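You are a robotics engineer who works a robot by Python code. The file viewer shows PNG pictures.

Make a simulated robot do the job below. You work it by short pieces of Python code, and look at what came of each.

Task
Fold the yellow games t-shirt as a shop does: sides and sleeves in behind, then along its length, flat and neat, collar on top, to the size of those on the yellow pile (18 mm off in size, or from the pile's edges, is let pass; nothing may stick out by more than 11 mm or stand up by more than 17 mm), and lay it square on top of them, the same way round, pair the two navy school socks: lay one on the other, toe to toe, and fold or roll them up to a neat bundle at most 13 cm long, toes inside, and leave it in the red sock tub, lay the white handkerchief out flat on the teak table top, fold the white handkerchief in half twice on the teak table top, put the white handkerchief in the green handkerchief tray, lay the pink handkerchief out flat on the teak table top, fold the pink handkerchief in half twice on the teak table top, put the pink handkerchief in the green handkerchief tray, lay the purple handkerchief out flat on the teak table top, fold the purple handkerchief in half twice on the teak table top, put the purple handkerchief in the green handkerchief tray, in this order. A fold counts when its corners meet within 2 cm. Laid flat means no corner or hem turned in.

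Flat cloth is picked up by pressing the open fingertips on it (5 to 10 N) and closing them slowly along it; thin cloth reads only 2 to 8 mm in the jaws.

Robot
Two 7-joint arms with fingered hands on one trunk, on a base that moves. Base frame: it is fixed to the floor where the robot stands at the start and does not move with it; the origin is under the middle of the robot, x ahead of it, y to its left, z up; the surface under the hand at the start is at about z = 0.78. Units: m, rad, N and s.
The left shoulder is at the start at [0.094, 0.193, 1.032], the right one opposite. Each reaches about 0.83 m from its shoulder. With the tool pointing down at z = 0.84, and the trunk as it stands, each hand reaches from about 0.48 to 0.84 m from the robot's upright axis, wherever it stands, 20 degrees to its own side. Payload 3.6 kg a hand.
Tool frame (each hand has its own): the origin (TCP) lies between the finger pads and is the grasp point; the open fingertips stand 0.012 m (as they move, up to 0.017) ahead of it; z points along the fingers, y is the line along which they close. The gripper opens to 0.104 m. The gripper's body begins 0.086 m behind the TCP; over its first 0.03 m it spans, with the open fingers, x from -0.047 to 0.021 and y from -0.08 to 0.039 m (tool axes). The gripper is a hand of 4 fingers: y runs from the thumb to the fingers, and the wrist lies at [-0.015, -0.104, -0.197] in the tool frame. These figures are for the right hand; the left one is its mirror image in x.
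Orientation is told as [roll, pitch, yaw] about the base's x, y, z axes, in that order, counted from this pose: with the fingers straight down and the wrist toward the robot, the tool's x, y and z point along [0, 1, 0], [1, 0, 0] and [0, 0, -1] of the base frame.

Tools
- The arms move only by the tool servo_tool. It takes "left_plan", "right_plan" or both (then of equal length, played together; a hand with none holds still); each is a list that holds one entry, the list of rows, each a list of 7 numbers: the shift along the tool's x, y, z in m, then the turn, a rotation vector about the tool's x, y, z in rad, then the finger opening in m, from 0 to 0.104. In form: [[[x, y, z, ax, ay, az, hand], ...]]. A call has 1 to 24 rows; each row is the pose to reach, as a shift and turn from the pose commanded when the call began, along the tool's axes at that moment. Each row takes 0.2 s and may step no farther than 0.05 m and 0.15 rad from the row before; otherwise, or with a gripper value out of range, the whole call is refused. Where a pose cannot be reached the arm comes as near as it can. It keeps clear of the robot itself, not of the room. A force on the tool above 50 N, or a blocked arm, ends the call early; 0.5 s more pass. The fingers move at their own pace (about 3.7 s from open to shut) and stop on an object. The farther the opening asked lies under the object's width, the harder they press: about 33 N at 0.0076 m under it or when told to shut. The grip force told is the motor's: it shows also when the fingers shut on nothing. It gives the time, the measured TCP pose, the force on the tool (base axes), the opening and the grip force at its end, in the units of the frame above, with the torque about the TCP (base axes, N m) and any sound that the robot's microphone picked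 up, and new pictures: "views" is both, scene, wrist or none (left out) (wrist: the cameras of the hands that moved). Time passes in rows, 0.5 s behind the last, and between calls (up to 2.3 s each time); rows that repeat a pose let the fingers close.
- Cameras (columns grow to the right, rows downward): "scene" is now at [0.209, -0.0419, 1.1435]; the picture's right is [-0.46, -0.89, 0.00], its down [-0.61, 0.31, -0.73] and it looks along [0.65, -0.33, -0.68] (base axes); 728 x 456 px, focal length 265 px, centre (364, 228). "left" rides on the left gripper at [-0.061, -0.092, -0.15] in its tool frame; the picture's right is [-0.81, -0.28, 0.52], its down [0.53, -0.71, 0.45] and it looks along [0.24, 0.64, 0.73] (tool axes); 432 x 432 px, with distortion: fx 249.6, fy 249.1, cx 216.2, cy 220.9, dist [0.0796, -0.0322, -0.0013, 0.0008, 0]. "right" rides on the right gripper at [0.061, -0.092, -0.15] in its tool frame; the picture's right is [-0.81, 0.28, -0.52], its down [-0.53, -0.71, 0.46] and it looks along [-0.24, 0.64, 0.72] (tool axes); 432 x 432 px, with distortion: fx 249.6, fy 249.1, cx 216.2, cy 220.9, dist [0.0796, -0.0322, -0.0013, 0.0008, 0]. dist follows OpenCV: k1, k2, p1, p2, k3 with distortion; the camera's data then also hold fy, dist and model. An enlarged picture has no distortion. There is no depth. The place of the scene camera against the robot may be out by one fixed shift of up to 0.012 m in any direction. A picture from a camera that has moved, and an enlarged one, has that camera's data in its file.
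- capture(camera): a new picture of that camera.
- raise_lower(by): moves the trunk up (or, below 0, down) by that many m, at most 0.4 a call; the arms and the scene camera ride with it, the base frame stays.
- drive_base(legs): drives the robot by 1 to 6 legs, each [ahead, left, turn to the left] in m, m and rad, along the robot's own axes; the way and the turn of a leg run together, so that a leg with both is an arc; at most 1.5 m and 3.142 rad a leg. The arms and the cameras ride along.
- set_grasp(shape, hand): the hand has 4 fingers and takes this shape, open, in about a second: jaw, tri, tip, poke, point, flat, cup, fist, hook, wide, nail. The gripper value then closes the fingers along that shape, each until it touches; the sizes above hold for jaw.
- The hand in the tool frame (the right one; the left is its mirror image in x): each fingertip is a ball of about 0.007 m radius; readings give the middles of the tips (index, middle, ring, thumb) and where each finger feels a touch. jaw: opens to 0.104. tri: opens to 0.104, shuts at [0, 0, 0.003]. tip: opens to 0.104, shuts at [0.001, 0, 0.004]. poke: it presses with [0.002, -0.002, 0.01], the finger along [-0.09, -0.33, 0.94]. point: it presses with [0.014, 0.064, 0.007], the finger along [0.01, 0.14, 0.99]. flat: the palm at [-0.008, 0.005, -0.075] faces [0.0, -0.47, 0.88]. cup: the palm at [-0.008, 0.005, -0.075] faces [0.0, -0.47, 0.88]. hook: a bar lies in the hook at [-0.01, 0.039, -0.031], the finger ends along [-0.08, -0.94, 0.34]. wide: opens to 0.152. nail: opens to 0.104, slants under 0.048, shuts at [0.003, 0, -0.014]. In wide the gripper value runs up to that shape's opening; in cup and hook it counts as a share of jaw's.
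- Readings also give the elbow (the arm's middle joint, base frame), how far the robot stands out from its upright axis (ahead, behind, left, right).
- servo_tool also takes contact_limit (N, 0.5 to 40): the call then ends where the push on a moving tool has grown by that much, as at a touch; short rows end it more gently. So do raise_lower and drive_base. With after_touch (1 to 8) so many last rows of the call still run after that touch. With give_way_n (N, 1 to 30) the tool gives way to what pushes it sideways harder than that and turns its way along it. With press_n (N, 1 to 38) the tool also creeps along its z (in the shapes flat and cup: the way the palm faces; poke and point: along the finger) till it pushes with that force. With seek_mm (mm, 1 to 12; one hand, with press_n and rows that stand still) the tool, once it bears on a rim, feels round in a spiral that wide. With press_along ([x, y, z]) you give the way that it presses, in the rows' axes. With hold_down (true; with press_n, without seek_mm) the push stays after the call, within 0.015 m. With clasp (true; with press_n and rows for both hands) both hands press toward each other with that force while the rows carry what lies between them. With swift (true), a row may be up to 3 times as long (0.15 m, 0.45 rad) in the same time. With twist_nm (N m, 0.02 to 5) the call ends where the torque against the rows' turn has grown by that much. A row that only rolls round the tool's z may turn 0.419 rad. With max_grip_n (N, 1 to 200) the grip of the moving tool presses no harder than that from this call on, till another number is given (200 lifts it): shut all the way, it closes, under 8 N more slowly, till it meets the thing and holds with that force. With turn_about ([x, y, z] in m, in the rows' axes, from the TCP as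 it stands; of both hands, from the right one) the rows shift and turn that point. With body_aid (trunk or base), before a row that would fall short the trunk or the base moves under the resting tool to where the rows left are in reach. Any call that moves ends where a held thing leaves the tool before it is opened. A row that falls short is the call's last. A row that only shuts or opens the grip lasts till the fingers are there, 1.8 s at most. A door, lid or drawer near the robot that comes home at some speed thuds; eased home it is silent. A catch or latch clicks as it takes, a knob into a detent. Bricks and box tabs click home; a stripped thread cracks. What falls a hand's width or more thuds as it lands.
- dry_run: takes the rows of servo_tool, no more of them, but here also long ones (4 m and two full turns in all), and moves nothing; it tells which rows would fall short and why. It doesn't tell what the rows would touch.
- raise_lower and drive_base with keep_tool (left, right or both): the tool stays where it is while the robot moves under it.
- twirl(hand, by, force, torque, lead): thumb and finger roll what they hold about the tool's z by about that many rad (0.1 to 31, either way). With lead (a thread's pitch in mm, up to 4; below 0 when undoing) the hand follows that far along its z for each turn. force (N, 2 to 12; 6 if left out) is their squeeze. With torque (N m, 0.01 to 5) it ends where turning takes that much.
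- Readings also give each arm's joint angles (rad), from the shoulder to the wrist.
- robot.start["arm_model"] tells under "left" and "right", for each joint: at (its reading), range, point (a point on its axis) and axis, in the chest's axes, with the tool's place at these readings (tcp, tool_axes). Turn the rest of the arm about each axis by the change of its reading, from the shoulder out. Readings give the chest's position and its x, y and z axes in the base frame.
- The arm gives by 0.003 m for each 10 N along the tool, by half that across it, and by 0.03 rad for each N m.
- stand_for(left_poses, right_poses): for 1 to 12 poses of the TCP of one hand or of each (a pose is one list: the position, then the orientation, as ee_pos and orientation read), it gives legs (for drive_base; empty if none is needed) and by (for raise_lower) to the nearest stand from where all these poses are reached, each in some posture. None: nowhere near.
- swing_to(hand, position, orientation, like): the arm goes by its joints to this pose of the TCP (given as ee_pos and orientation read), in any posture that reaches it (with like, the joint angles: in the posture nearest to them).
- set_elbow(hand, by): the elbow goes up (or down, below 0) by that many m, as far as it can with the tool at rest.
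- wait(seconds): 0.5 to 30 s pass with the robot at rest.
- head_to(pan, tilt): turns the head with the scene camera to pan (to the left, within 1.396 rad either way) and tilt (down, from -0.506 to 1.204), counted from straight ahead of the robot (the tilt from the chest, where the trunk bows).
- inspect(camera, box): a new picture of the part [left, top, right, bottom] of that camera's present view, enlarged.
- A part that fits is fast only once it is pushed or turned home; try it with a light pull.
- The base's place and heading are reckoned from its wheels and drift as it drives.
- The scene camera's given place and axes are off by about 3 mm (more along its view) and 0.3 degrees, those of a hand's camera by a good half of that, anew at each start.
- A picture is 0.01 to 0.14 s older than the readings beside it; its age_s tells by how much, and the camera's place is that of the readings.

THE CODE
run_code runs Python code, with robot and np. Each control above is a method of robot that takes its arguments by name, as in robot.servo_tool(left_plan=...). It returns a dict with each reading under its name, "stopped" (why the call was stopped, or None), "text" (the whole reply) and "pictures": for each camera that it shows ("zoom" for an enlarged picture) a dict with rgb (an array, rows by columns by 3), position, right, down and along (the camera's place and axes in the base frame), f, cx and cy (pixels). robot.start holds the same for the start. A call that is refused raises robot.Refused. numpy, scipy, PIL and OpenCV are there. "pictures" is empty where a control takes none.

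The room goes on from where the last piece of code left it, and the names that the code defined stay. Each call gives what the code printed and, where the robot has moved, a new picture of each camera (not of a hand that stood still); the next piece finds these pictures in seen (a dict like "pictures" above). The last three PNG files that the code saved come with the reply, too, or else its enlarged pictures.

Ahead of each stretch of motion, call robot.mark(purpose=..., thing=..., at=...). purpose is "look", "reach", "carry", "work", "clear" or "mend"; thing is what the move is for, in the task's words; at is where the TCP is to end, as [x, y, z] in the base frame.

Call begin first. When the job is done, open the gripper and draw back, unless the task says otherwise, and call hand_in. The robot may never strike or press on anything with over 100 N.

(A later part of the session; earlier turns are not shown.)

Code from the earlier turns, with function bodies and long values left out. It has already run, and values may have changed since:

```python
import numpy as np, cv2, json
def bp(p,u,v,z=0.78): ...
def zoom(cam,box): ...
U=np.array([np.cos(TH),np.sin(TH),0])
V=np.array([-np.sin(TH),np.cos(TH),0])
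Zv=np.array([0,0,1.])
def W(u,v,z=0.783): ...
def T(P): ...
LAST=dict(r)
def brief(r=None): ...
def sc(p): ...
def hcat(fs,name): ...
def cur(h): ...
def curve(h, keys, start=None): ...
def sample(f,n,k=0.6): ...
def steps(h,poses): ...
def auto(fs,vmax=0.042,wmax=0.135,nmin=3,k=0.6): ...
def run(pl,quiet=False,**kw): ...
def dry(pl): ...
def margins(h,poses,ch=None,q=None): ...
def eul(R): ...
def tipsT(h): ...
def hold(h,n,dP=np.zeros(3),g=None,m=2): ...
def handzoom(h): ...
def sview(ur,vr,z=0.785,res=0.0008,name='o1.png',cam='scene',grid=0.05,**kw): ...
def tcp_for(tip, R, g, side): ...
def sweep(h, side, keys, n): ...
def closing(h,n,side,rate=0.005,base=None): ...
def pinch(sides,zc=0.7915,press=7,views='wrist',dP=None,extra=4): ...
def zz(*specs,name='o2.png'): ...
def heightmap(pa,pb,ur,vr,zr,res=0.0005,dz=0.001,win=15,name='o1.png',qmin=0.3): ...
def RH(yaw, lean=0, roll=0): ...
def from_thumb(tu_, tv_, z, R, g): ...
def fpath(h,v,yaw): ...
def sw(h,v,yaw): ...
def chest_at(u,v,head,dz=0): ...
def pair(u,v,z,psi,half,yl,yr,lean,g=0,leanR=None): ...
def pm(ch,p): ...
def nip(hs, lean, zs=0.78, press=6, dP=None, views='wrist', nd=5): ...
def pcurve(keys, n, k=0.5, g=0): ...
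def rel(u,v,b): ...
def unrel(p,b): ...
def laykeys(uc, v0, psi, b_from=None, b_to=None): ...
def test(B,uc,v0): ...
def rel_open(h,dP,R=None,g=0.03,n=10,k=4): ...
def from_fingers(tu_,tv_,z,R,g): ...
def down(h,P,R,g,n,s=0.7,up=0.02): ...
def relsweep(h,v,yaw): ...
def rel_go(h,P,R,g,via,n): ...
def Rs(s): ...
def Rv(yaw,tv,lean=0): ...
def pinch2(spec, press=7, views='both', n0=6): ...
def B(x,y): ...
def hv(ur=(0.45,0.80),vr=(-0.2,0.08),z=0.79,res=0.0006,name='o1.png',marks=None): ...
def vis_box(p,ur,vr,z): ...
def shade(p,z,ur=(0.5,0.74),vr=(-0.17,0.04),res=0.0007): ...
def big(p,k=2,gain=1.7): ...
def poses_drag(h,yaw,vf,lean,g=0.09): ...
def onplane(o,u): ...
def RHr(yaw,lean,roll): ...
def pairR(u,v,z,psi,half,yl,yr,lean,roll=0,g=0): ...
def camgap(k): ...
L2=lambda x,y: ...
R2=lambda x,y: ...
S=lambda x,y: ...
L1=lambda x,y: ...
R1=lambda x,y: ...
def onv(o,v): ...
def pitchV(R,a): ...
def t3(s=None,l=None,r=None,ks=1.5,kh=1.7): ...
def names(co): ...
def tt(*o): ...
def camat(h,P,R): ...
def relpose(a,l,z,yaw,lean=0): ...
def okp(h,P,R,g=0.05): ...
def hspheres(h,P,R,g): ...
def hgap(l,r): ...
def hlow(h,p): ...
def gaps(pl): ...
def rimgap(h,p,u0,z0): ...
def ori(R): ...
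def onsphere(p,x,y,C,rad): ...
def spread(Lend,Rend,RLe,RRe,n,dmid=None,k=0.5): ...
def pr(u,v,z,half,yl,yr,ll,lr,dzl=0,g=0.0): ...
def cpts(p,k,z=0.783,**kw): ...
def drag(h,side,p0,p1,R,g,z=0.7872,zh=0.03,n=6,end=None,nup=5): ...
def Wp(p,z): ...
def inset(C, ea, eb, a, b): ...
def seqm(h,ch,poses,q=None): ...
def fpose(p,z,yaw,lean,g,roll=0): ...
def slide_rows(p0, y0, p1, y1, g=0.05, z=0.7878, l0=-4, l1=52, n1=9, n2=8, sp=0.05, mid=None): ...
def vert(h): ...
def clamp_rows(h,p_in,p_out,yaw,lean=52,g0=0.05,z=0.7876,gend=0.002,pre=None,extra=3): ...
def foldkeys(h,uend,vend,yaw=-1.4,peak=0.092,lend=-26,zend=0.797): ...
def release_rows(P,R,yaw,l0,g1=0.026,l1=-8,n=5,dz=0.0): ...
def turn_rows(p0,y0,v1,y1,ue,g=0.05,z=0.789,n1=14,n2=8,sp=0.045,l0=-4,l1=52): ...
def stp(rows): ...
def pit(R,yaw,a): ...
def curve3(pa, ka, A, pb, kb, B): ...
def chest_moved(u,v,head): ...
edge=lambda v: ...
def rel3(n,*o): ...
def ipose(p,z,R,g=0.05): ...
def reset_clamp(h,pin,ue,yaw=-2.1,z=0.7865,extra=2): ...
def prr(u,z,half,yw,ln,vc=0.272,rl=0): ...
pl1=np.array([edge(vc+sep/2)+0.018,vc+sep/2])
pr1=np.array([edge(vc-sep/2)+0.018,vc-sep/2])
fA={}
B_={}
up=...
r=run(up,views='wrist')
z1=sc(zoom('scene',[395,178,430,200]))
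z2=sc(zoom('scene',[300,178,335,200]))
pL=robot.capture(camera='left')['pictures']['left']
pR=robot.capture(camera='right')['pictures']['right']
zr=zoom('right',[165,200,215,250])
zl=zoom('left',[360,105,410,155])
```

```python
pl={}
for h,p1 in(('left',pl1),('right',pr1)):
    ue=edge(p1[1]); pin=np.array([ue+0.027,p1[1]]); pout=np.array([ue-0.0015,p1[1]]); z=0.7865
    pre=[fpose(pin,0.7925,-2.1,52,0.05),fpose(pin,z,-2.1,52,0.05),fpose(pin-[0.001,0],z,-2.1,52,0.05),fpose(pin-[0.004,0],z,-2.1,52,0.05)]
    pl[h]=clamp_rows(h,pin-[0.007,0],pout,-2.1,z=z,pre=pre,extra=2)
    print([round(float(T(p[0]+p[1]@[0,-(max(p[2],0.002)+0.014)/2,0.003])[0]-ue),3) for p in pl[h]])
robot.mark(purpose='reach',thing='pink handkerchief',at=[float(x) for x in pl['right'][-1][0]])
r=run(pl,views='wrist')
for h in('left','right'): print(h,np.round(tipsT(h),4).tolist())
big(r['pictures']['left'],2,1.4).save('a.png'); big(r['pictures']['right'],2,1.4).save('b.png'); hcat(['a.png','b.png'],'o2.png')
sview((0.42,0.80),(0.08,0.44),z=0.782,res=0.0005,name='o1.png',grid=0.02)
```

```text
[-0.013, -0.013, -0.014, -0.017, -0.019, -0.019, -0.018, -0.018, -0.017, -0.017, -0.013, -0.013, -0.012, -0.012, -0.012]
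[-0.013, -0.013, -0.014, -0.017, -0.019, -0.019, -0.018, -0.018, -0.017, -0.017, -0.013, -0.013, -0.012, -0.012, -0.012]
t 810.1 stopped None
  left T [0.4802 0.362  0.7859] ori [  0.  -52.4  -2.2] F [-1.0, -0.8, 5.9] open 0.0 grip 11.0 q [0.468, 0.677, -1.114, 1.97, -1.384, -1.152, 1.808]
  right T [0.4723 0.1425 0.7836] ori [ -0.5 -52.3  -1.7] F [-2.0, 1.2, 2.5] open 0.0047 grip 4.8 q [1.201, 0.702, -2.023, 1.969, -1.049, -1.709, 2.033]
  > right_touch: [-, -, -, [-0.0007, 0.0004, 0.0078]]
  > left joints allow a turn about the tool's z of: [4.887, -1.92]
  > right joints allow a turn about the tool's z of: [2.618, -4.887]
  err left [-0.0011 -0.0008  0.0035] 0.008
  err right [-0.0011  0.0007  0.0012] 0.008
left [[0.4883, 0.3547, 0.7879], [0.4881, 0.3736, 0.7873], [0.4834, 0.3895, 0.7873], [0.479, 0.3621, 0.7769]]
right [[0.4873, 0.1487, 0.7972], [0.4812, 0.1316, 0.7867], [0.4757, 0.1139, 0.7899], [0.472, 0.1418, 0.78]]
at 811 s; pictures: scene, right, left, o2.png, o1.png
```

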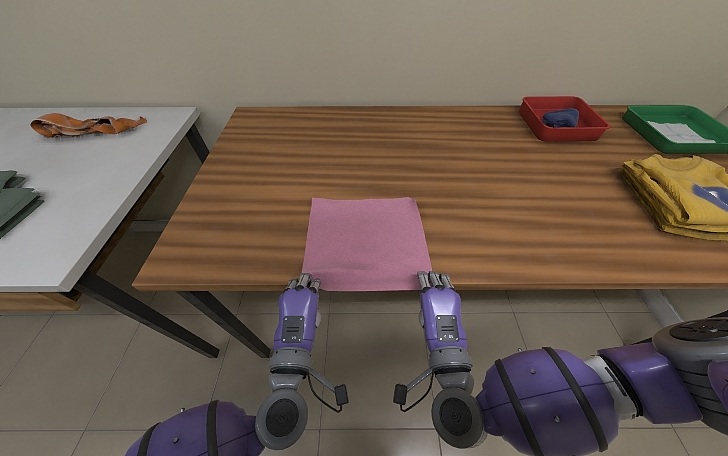

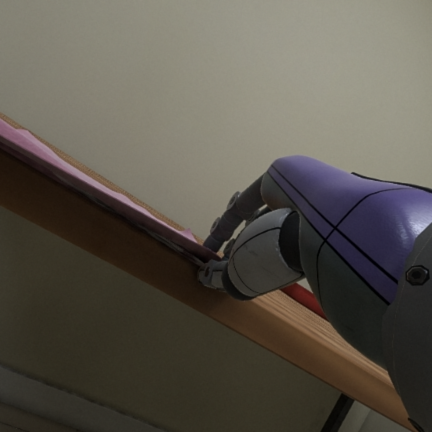

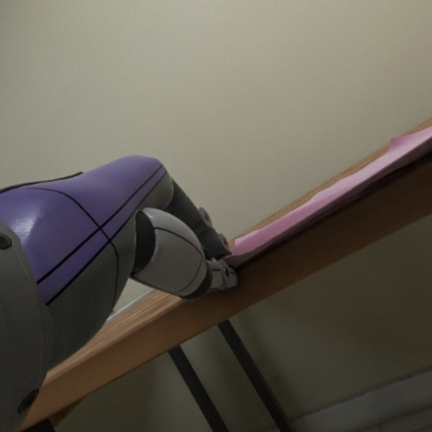

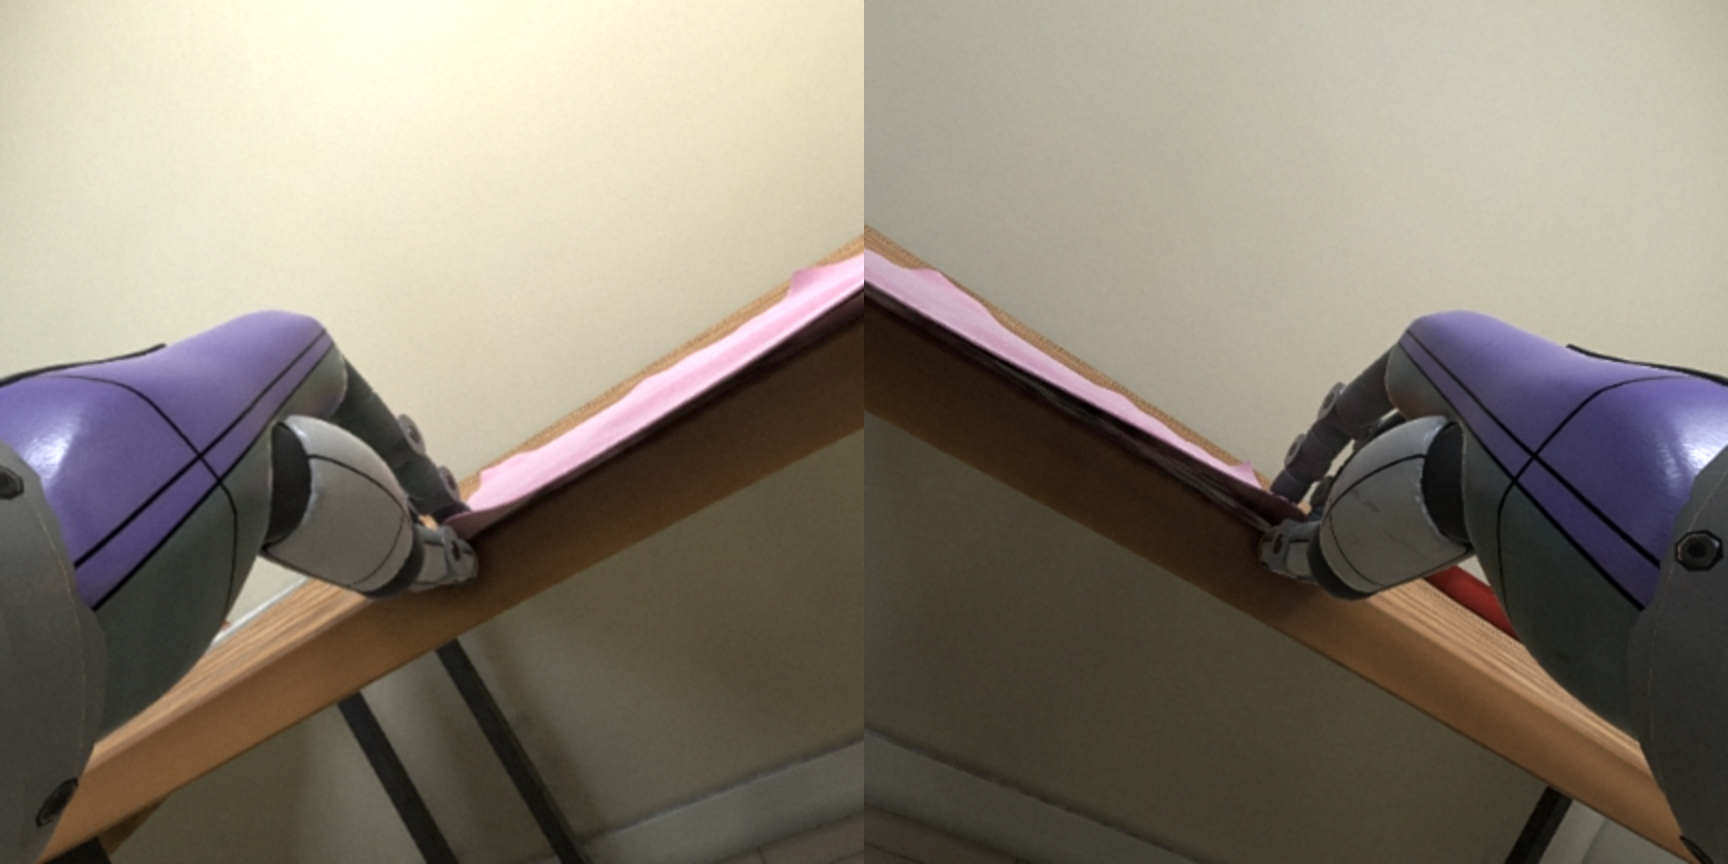

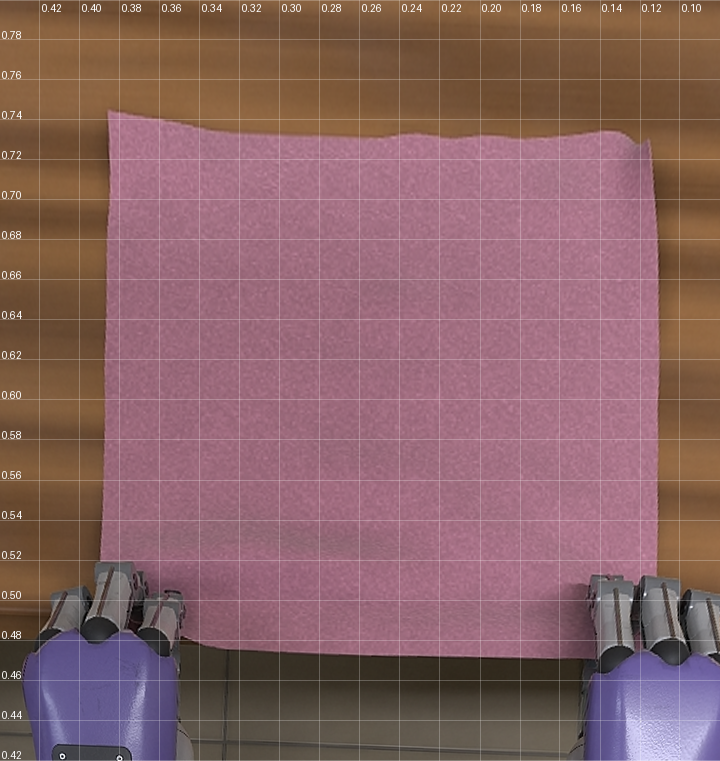

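```python
F1={h:curve(h,foldkeys(h,ue,v,yaw=-2.1)) for h,ue,v in(('left',0.712,0.3585),('right',0.700,0.139))}
pl={h:[F1[h](s) for s in (0.04,0.09,0.145,0.20,0.26,0.32,0.38,0.44,0.50)] for h in F1}
print([steps(h,pl[h]) for h in pl],[min(margins(h,pl[h])) for h in pl])
robot.mark(purpose='work',thing='pink handkerchief',at=[float(x) for x in F1['right'](1)[0]])
r=run(pl,views='wrist'); pL,pR=r['pictures']['left'],r['pictures']['right']
big(pL,2,1.2).save('a.png'); big(pR,2,1.2).save('b.png'); hcat(['a.png','b.png'],'o2.png')
zs=sview((0.50,0.80),(0.06,0.44),z=0.782,res=0.0005,name='o1.png',grid=0.02)
```

```text
[(np.float64(0.023264713420421766), np.float64(0.13962634015954628)), (np.float64(0.022918916731858054), np.float64(0.13962634015954628))] [0.18, 0.17]
t 813.0 stopped None
  left T [0.5974 0.3607 0.8713] ori [-0.3  4.7 -1.8] F [0.0, -0.6, 0.6] open 0.0 grip 25.4 q [1.168, 0.489, -0.733, 1.901, 0.443, -1.646, 0.803]
  right T [0.5871 0.14   0.8732] ori [ 0.4  4.3 -2. ] F [-0.3, 0.5, 0.0] open 0.0019 grip 19.7 q [1.813, 0.747, -1.585, 1.92, 0.794, -1.271, 1.3]
  > left joints allow a turn about the tool's z of: [2.793, -2.269]
  > right joints allow a turn about the tool's z of: [2.269, -3.491]
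  err left [ 0.0013  0.0005 -0.0027] 0.014
  err right [ 0.0009 -0.0007 -0.0008] 0.009
at 814 s; pictures: scene, right, left, o2.png, o1.png
```

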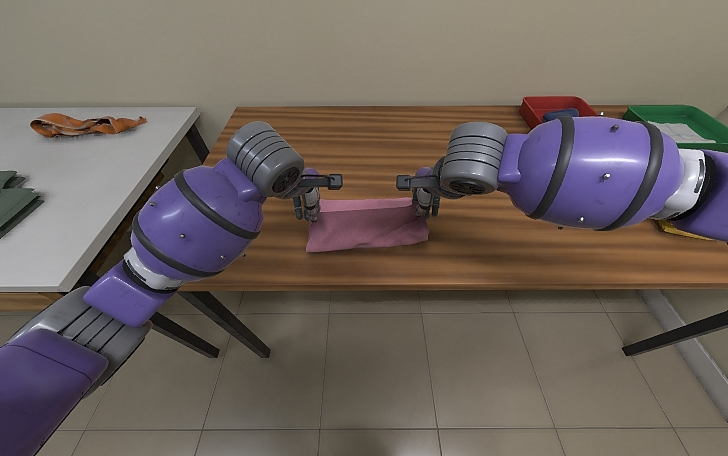

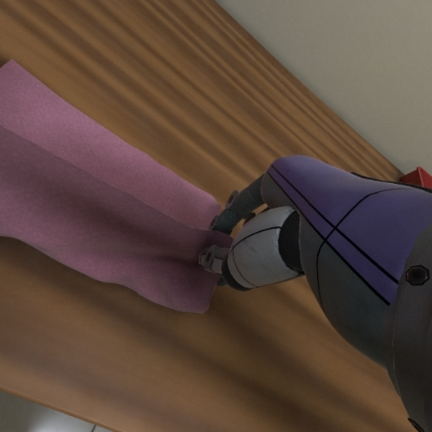

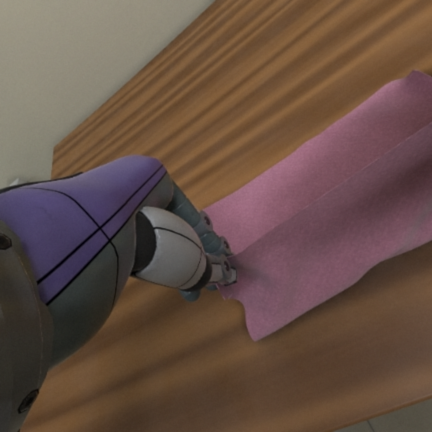

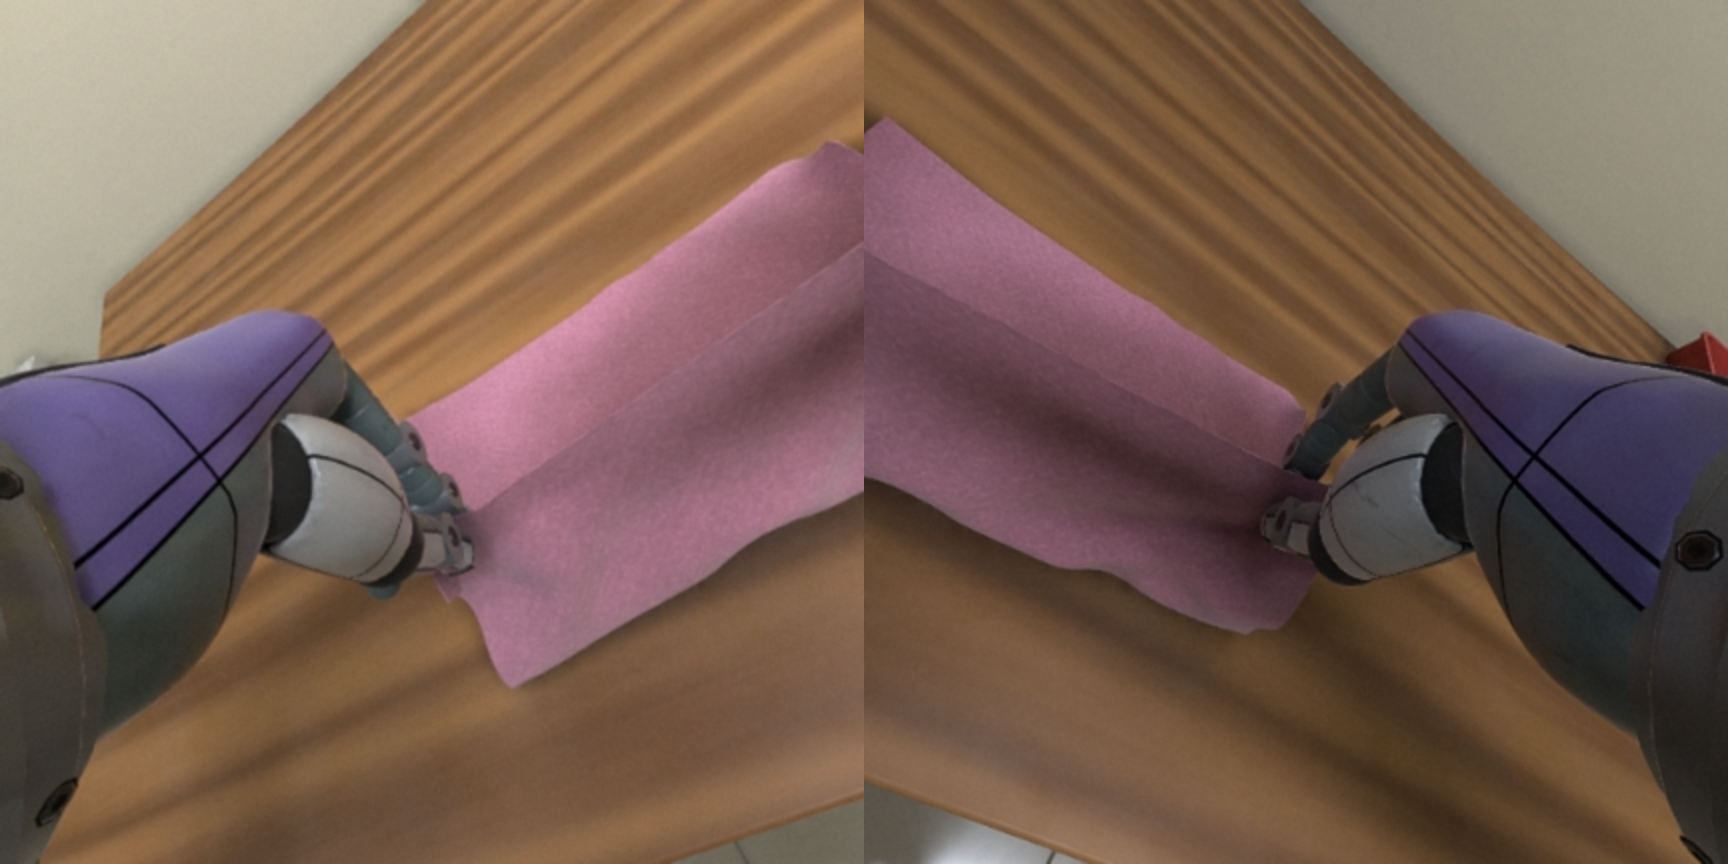

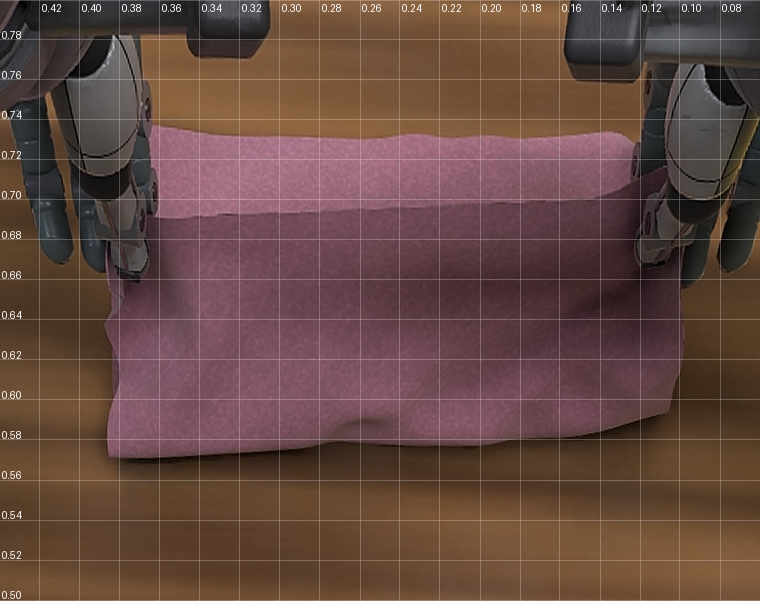

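```python
cpts(pR,2,0.788,FL=(22,117)); cpts(pL,2,0.793,FR=(828,140)); cpts(pR,2,0.784,m1=(200,255),m2=(340,345)); cpts(pL,2,0.784,m1=(480,378),m2=(620,283))
def hemline(pa,A,pb,B,k=2):
    # 3D line from two image lines
    def plane(p,L):
        o=np.array(p['position']); d=[bp(p,x/k,y/k,0.5)-o for x,y in L]; n=np.cross(*d); return n/np.linalg.norm(n),o
    return plane(pa,A),plane(pb,B)
scn=sc(robot.capture(camera='scene')['pictures']['scene']); cs=np.array(scn['position'])
def stub(pts,hand_p,L,k=2):
    o=np.array(hand_p['position']); d=[bp(hand_p,x/k,y/k,0.5)-o for x,y in L]; n=np.cross(*d)
    for u,v in pts:
        q=W(u-0.004,v,0.782); t=((o-cs)@n)/((q-cs)@n); print(np.round(T(cs+t*(q-cs)),4))
stub([(0.691,0.36),(0.695,0.26),(0.70,0.15)],pL,[(480,510),(860,243)])
stub([(0.691,0.36),(0.695,0.26),(0.70,0.15)],pR,[(0,252),(420,468)])
print(T(cur('left')[0]),T(cur('right')[0]))
```

```text
{'FL': [0.7315, 0.39]}
{'FR': [0.7108, 0.1219]}
{'m1': [0.7214, 0.29], 'm2': [0.7211, 0.1998]}
{'m1': [0.7233, 0.3255], 'm2': [0.7206, 0.2295]}
[0.5877 0.3395 0.8931]
[0.5945 0.2616 0.889 ]
[0.6015 0.1744 0.8857]
[0.5895 0.3398 0.8911]
[0.5989 0.2616 0.8842]
[0.6084 0.1726 0.8782]
[0.59739629 0.36074045 0.8713    ] [0.5870685 0.1400328 0.8732   ]
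at 814 s; pictures: none, as the robot has not moved
```

```python
pl={}; END={}
for h,ue,ve in(('left',0.710,0.3598),('right',0.684,0.1405)):
    P,R=cur(h); u0,v0,z0=T(P); Re=RH(-2.1,-26); Pe=W(ue,ve,0.799); END[h]=(Pe,Re)
    pl[h]=sample(curve(h,[(0.5,W(u0+(ue-u0)*0.66,ve,0.842),RH(-2.1,-20),0),(1,Pe,Re,0)]),8,0.5); print(margins(h,pl[h]))
r=run(pl,views='wrist'); pL,pR=r['pictures']['left'],r['pictures']['right']
big(pL,2,1.2).save('a.png'); big(pR,2,1.2).save('b.png'); hcat(['a.png','b.png'],'o2.png')
zs=sview((0.54,0.80),(0.06,0.44),z=0.784,res=0.0004,name='o1.png',grid=0.02)
```

```text
[0.46, 0.56, 0.63, 0.66, 0.7, 0.68, 0.6, 0.49]
[0.69, 0.73, 0.73, 0.71, 0.73, 0.74, 0.68, 0.64]
t 816.3 stopped None
  left T [0.7098 0.3596 0.8   ] ori [-0.1 25.7 -2.4] F [-0.2, -1.2, 0.2] open 0.0 grip 33.4 q [1.602, 0.065, -0.744, 0.539, 0.625, -1.339, 0.3]
  right T [0.6839 0.1407 0.8005] ori [-0.4 25.6 -2.4] F [0.0, 0.9, 2.2] open 0.0022 grip 33.0 q [1.775, 0.25, -1.538, 0.778, 1.29, -1.189, 0.576]
  > left joints allow a turn about the tool's z of: [0.349, -0.349]
  > right joints allow a turn about the tool's z of: [0.524, -0.524]
  err left [-0.0002 -0.0002  0.001 ] 0.007
  err right [-0.0001  0.0002  0.0015] 0.009
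at 818 s; pictures: scene, right, left, o2.png, o1.png
```

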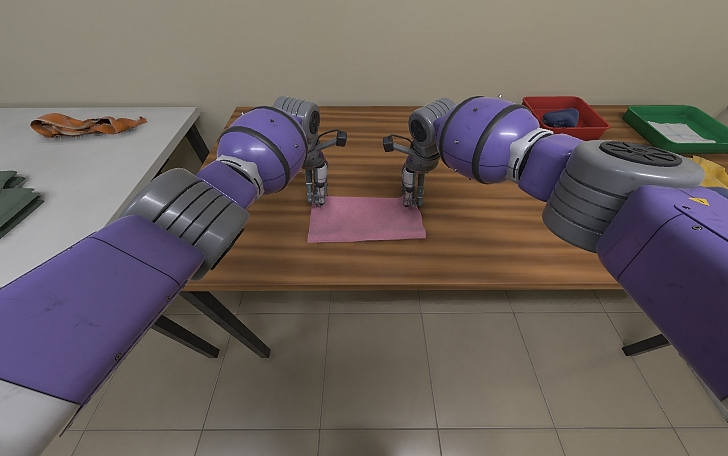

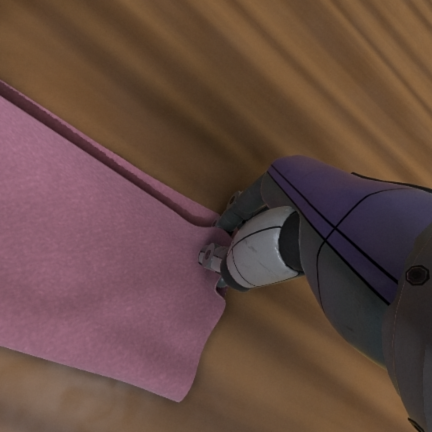

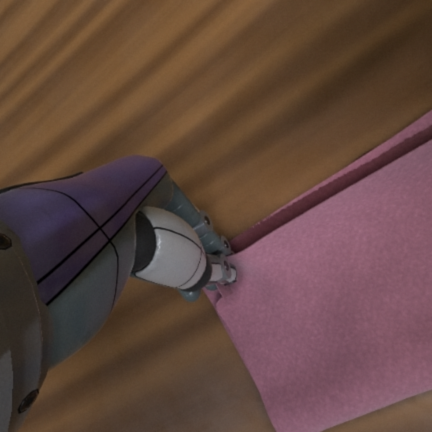

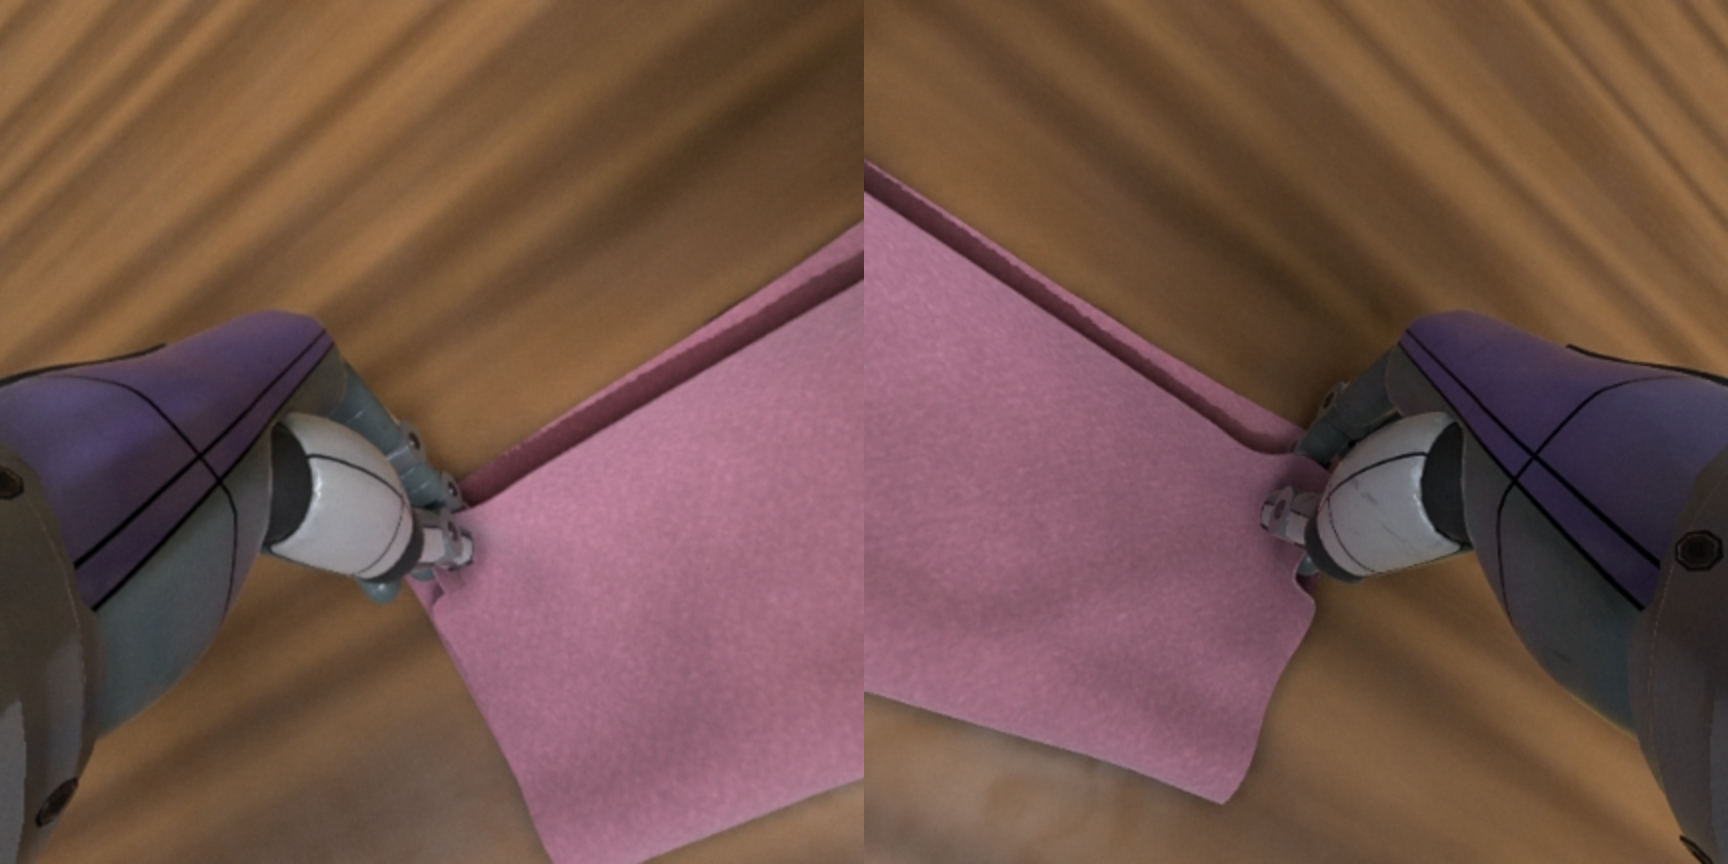

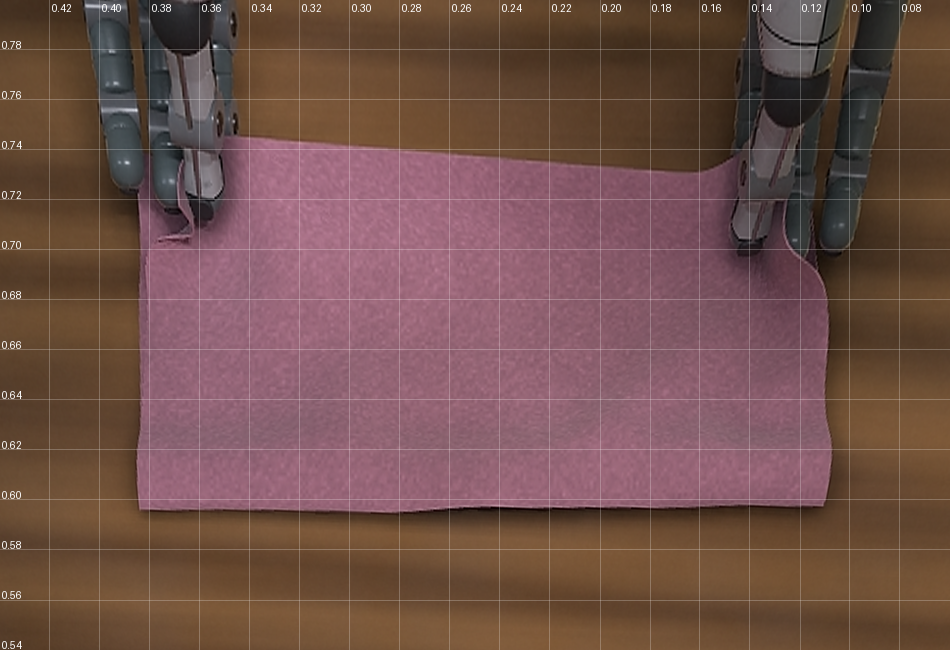

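```python
pl={}
for h,sw_ in(('left',(0.006,0.004)),('right',(0.016,-0.004))):
    P,R=END[h]; P2=P+U*0.006+Zv*(0.003 if h=='right' else 0.0015)
    rows=[(P+Zv*0.003+U*0.002,R,0.0),(P2,R,0.0)]
    th=P2+R@np.array([0,-0.007,0.0035]); d=U*sw_[0]+V*sw_[1]
    for i,(g,l,fw,dz) in enumerate([(0.0126,-22,0,0),(0.0126,-17,0,0),(0.017,-12,0,0),(0.022,-8,0,0),(0.028,-6,0.15,0.001),(0.033,-5,0.5,0.003),(0.038,-4,0.9,0.008),(0.043,-4,1.1,0.024),(0.048,-4,1.0,0.046),(0.05,-4,0.6,0.058)]):
        Rk=RH(-2.1,l); ge=min(g,0.0055*(i+1)); rows.append((tcp_for(th+d*fw+Zv*dz,Rk,ge,-1),Rk,g))
    pl[h]=rows; print(min(margins(h,rows)),steps(h,rows),[hlow(h,p) for p in rows[:7]])
robot.mark(purpose='clear',thing='pink handkerchief',at=[float(x) for x in pl['right'][-1][0]])
r=run(pl,views='wrist')
zs=sc(zoom('scene',[295,180,440,255])); big(zs,2,1.2).save('o1.png')
zl=zoom('left',[190,220,310,340]); zr=zoom('right',[130,220,250,340]); big(zl,1.5,1.4).save('a.png'); big(zr,1.5,1.5).save('b.png'); hcat(['a.png','b.png'],'o2.png')
```

```text
0.33 (np.float64(0.021912991912127963), np.float64(0.08726646259971652)) [0.788, 0.787, 0.784, 0.785, 0.787, 0.788, 0.79]
0.61 (np.float64(0.021846018546977902), np.float64(0.08726646259971652)) [0.788, 0.788, 0.786, 0.787, 0.788, 0.789, 0.791]
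t 821.0 stopped None
  left T [0.7436 0.3618 0.8592] ori [ 0.3  4.1 -1.9] F [0.1, -0.1, 0.2] open 0.0478 grip 0.0 q [1.463, 0.269, -0.775, 1.129, 0.483, -1.293, 0.545]
  right T [0.7239 0.1363 0.8599] ori [ 0.1  4.  -2.1] F [-0.9, -0.4, -0.2] open 0.0485 grip 0.1 q [1.841, 0.452, -1.576, 1.208, 0.969, -1.023, 0.932]
  > left joints allow a turn about the tool's z of: [1.047, -1.047]
  > right joints allow a turn about the tool's z of: [1.047, -1.047]
  err left [-0.0003  0.0005 -0.0005] 0.007
  err right [-0.     -0.0009 -0.0013] 0.002
at 821 s; pictures: scene, right, left, o1.png, o2.png
```

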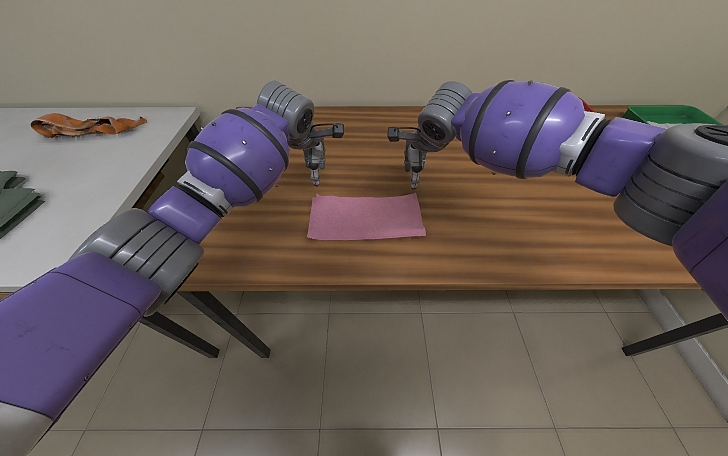

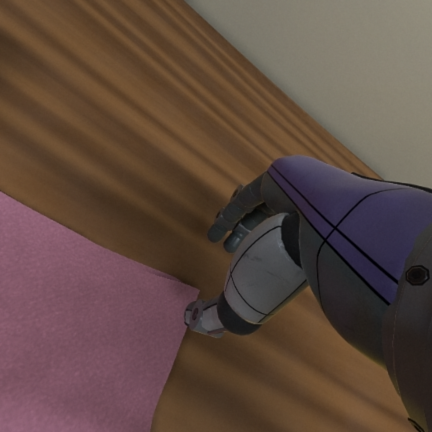

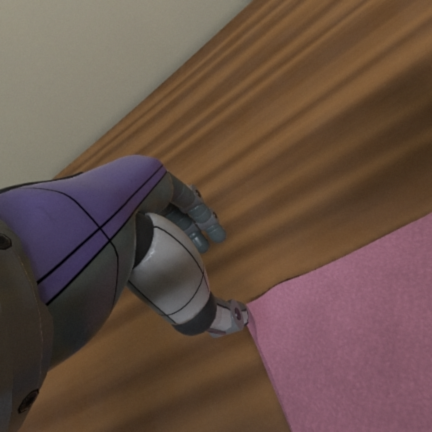

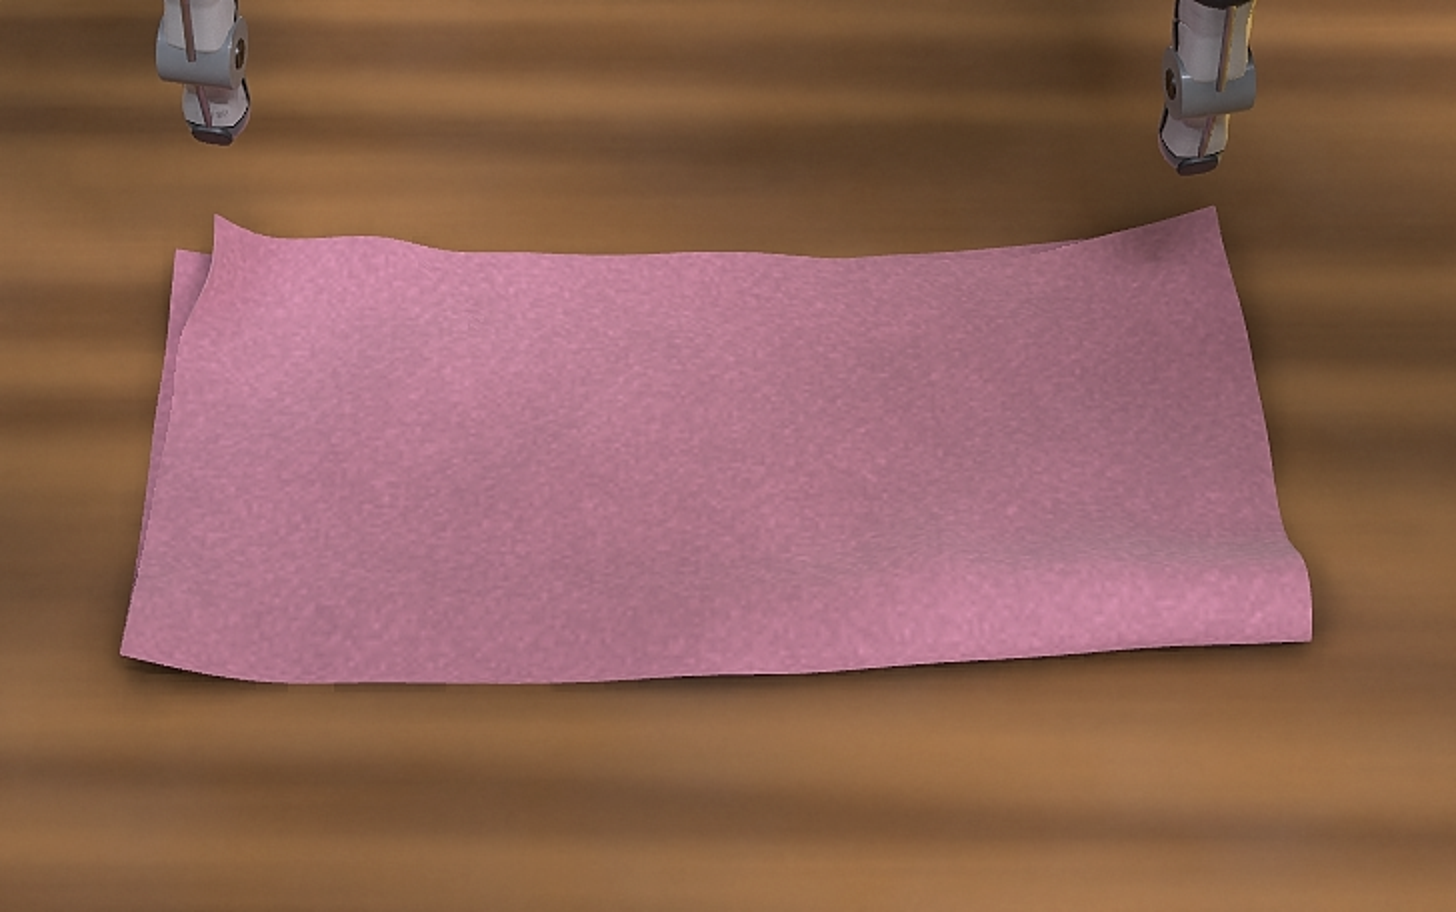

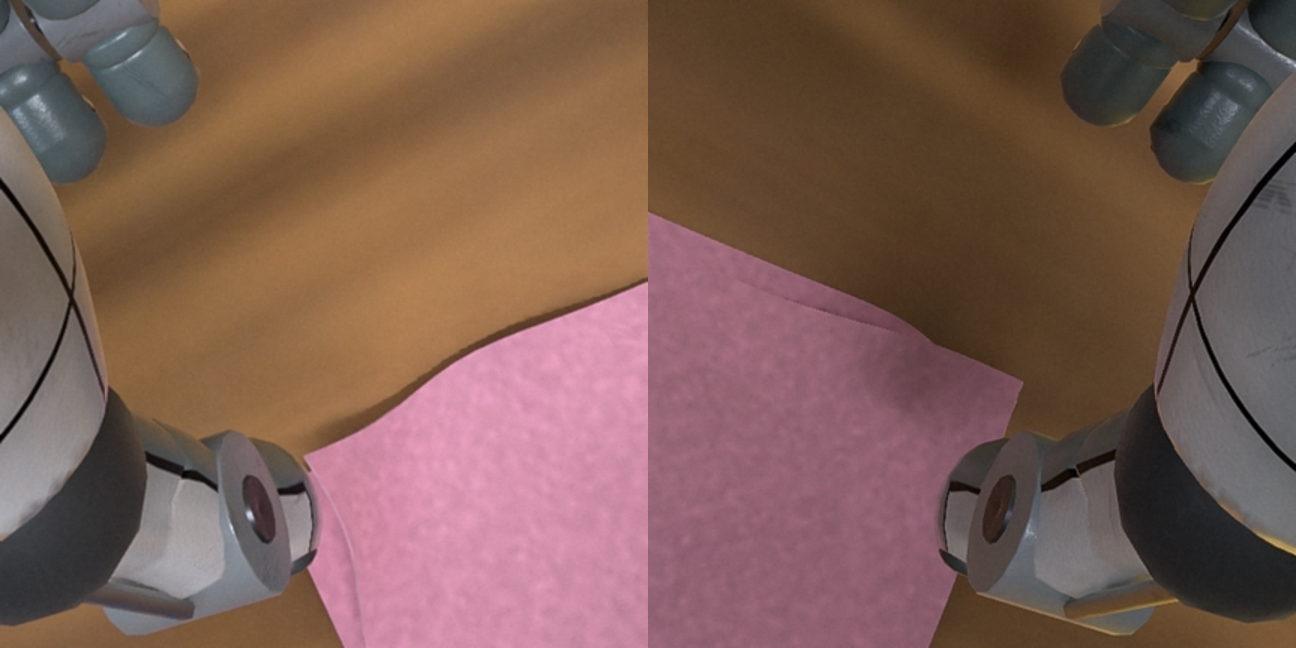

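```python
print('topL',tt((zs,216/2,214/2),(zl,304/1.5,454/1.5)),'topR',tt((zs,1214/2,206/2),(zr,(1023-648)/1.5,382/1.5)))
cpts(zs,2,0.788,lowL=(176,250),cL=(121,654),cR=(1310,640),cM=(720,676),hM=(720,252),sR=(1270,450))
p0=np.array([0.667,0.146]); v1=0.315
a=fpose(p0,0.7892,88,-4,0.05)
A_=auto({'right':curve('right',[(0.72,a[0]+Zv*0.028,RH(80,-4),0.05),(1,*a)])},wmax=0.145,k=0.25)['right']
Tn=turn_rows(p0,88,v1,-2.1,edge(v1)+0.006,z=0.7885)
print(len(A_),min(margins('right',A_)),margins('right',A_+Tn)[-22:],stp(A_[-1:]+Tn))
park=(W(0.60,0.60,0.94),RH(-15,0),0.05)
Lp=sample(curve('left',[(1,*park)]),len(A_),0.6); print(min(margins('left',Lp)),steps('left',Lp),min(gaps({'left':Lp,'right':A_})),min(hgap(park,p) for p in Tn))
print([np.round(T(p[0]+p[1]@[0,-0.032,0.003]),3).tolist() for p in Tn[-11:]])
dry({'right':A_[::4]+Tn[1::2]})
```

```text
topL (array([0.7301, 0.3691, 0.8106]), np.float64(0.0001)) topR (array([0.7287, 0.1167, 0.8031]), np.float64(0.002))
{'lowL': [0.7405, 0.3833], 'cL': [0.6094, 0.3856], 'cR': [0.6018, 0.1108], 'cM': [0.5973, 0.2478], 'hM': [0.7337, 0.2413], 'sR': [0.6599, 0.1099]}
16 0.61 [0.73, 0.8, 0.87, 0.94, 0.96, 0.84, 0.74, 0.66, 0.62, 0.6, 0.58, 0.49, 0.42, 0.36, 0.35, 0.35, 0.44, 0.58, 0.57, 0.57, 0.57, 0.56] (np.float64(0.025212376801627856), np.float64(0.13514131908226407))
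0.68 (np.float64(0.024192633461874655), np.float64(0.020042523636581985)) 0.08 0.197
[[0.482, 0.286, 0.793], [0.478, 0.303, 0.793], [0.476, 0.317, 0.793], [0.468, 0.317, 0.787], [0.461, 0.317, 0.779], [0.455, 0.317, 0.771], [0.452, 0.317, 0.763], [0.45, 0.317, 0.755], [0.45, 0.317, 0.748], [0.452, 0.317, 0.743], [0.455, 0.316, 0.738]]
every row is in reach
right fingertips at the last pose, as now bent (base frame): [[0.563, 0.176, 0.789], [0.558, 0.16, 0.789], [0.55, 0.145, 0.792], [0.522, 0.182, 0.739]]
at 821 s; pictures: scene
```

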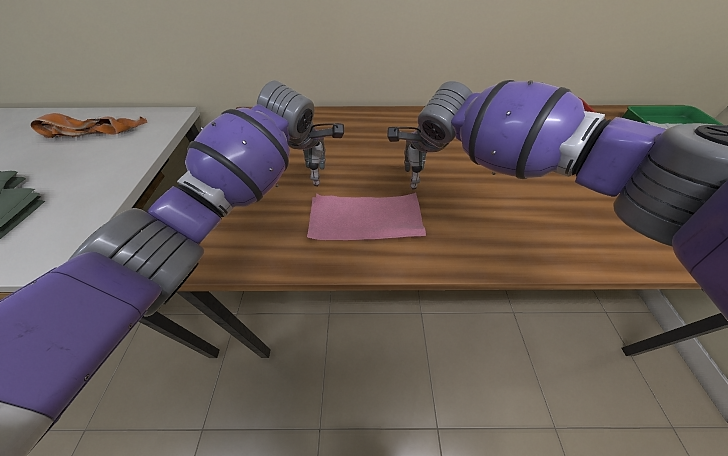

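```python
Rt=RH(-2,6); g=0.048
def tp(u,v,z): return (from_thumb(u,v,z,Rt,g),Rt,g)
L1=sample(curve('left',[(0.7,*tp(0.716,0.346,0.812)),(1,*tp(0.719,0.35,0.794))]),6,0.3)
L1+=[tp(0.722,0.358,0.7925),tp(0.725,0.366,0.792),tp(0.728,0.373,0.7905),tp(0.729,0.376,0.7885),tp(0.729,0.376,0.787),tp(0.729,0.376,0.787),tp(0.7295,0.377,0.795),tp(0.728,0.385,0.815),tp(0.72,0.40,0.84),tp(0.71,0.415,0.855)]
print(len(L1),margins('left',L1),min(gaps({'left':L1,'right':A_})))
robot.mark(purpose='work',thing='pink handkerchief',at=[float(x) for x in L1[10][0]])
r=run({'left':L1,'right':A_},views='wrist'); print(np.round(tipsT('right'),4).tolist())
zs=sc(zoom('scene',[295,180,360,225])); big(zs,1.5,1.2).save('o1.png')
zl=zoom('left',[250,190,370,310]); big(zl,1.5,1.4).save('a.png'); big(r['pictures']['right'],1.5,1.3).save('b.png'); hcat(['a.png','b.png'],'o2.png')
```

```text
16 [0.69, 0.7, 0.71, 0.73, 0.73, 0.73, 0.74, 0.75, 0.76, 0.76, 0.76, 0.76, 0.77, 0.81, 0.88, 0.91] 0.067
t 824.8 stopped None
  left T [0.741  0.4142 0.8616] ori [-0.1 -6.2 -1.8] F [0.2, -0.6, 0.4] open 0.048 grip 0.1 q [1.332, 0.468, -0.756, 1.386, 0.44, -1.161, 0.607]
  right T [0.6659 0.1152 0.7952] ori [ 0.   4.  88.1] F [-0.7, -0.1, 0.4] open 0.0486 grip 0.1 q [1.688, 0.363, -1.365, 0.656, 1.894, -1.227, -1.457]
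  > left joints allow a turn about the tool's z of: [1.396, -1.571]
  > right joints allow a turn about the tool's z of: [3.142, 0.0]
  err left [ 0.0006  0.0003 -0.0001] 0.005
  err right [0.     0.0009 0.0003] 0.001
[[0.6609, 0.1468, 0.7885], [0.6778, 0.1466, 0.7884], [0.6948, 0.1458, 0.7929], [0.6659, 0.0829, 0.7941]]
at 825 s; pictures: scene, right, left, o1.png, o2.png
```

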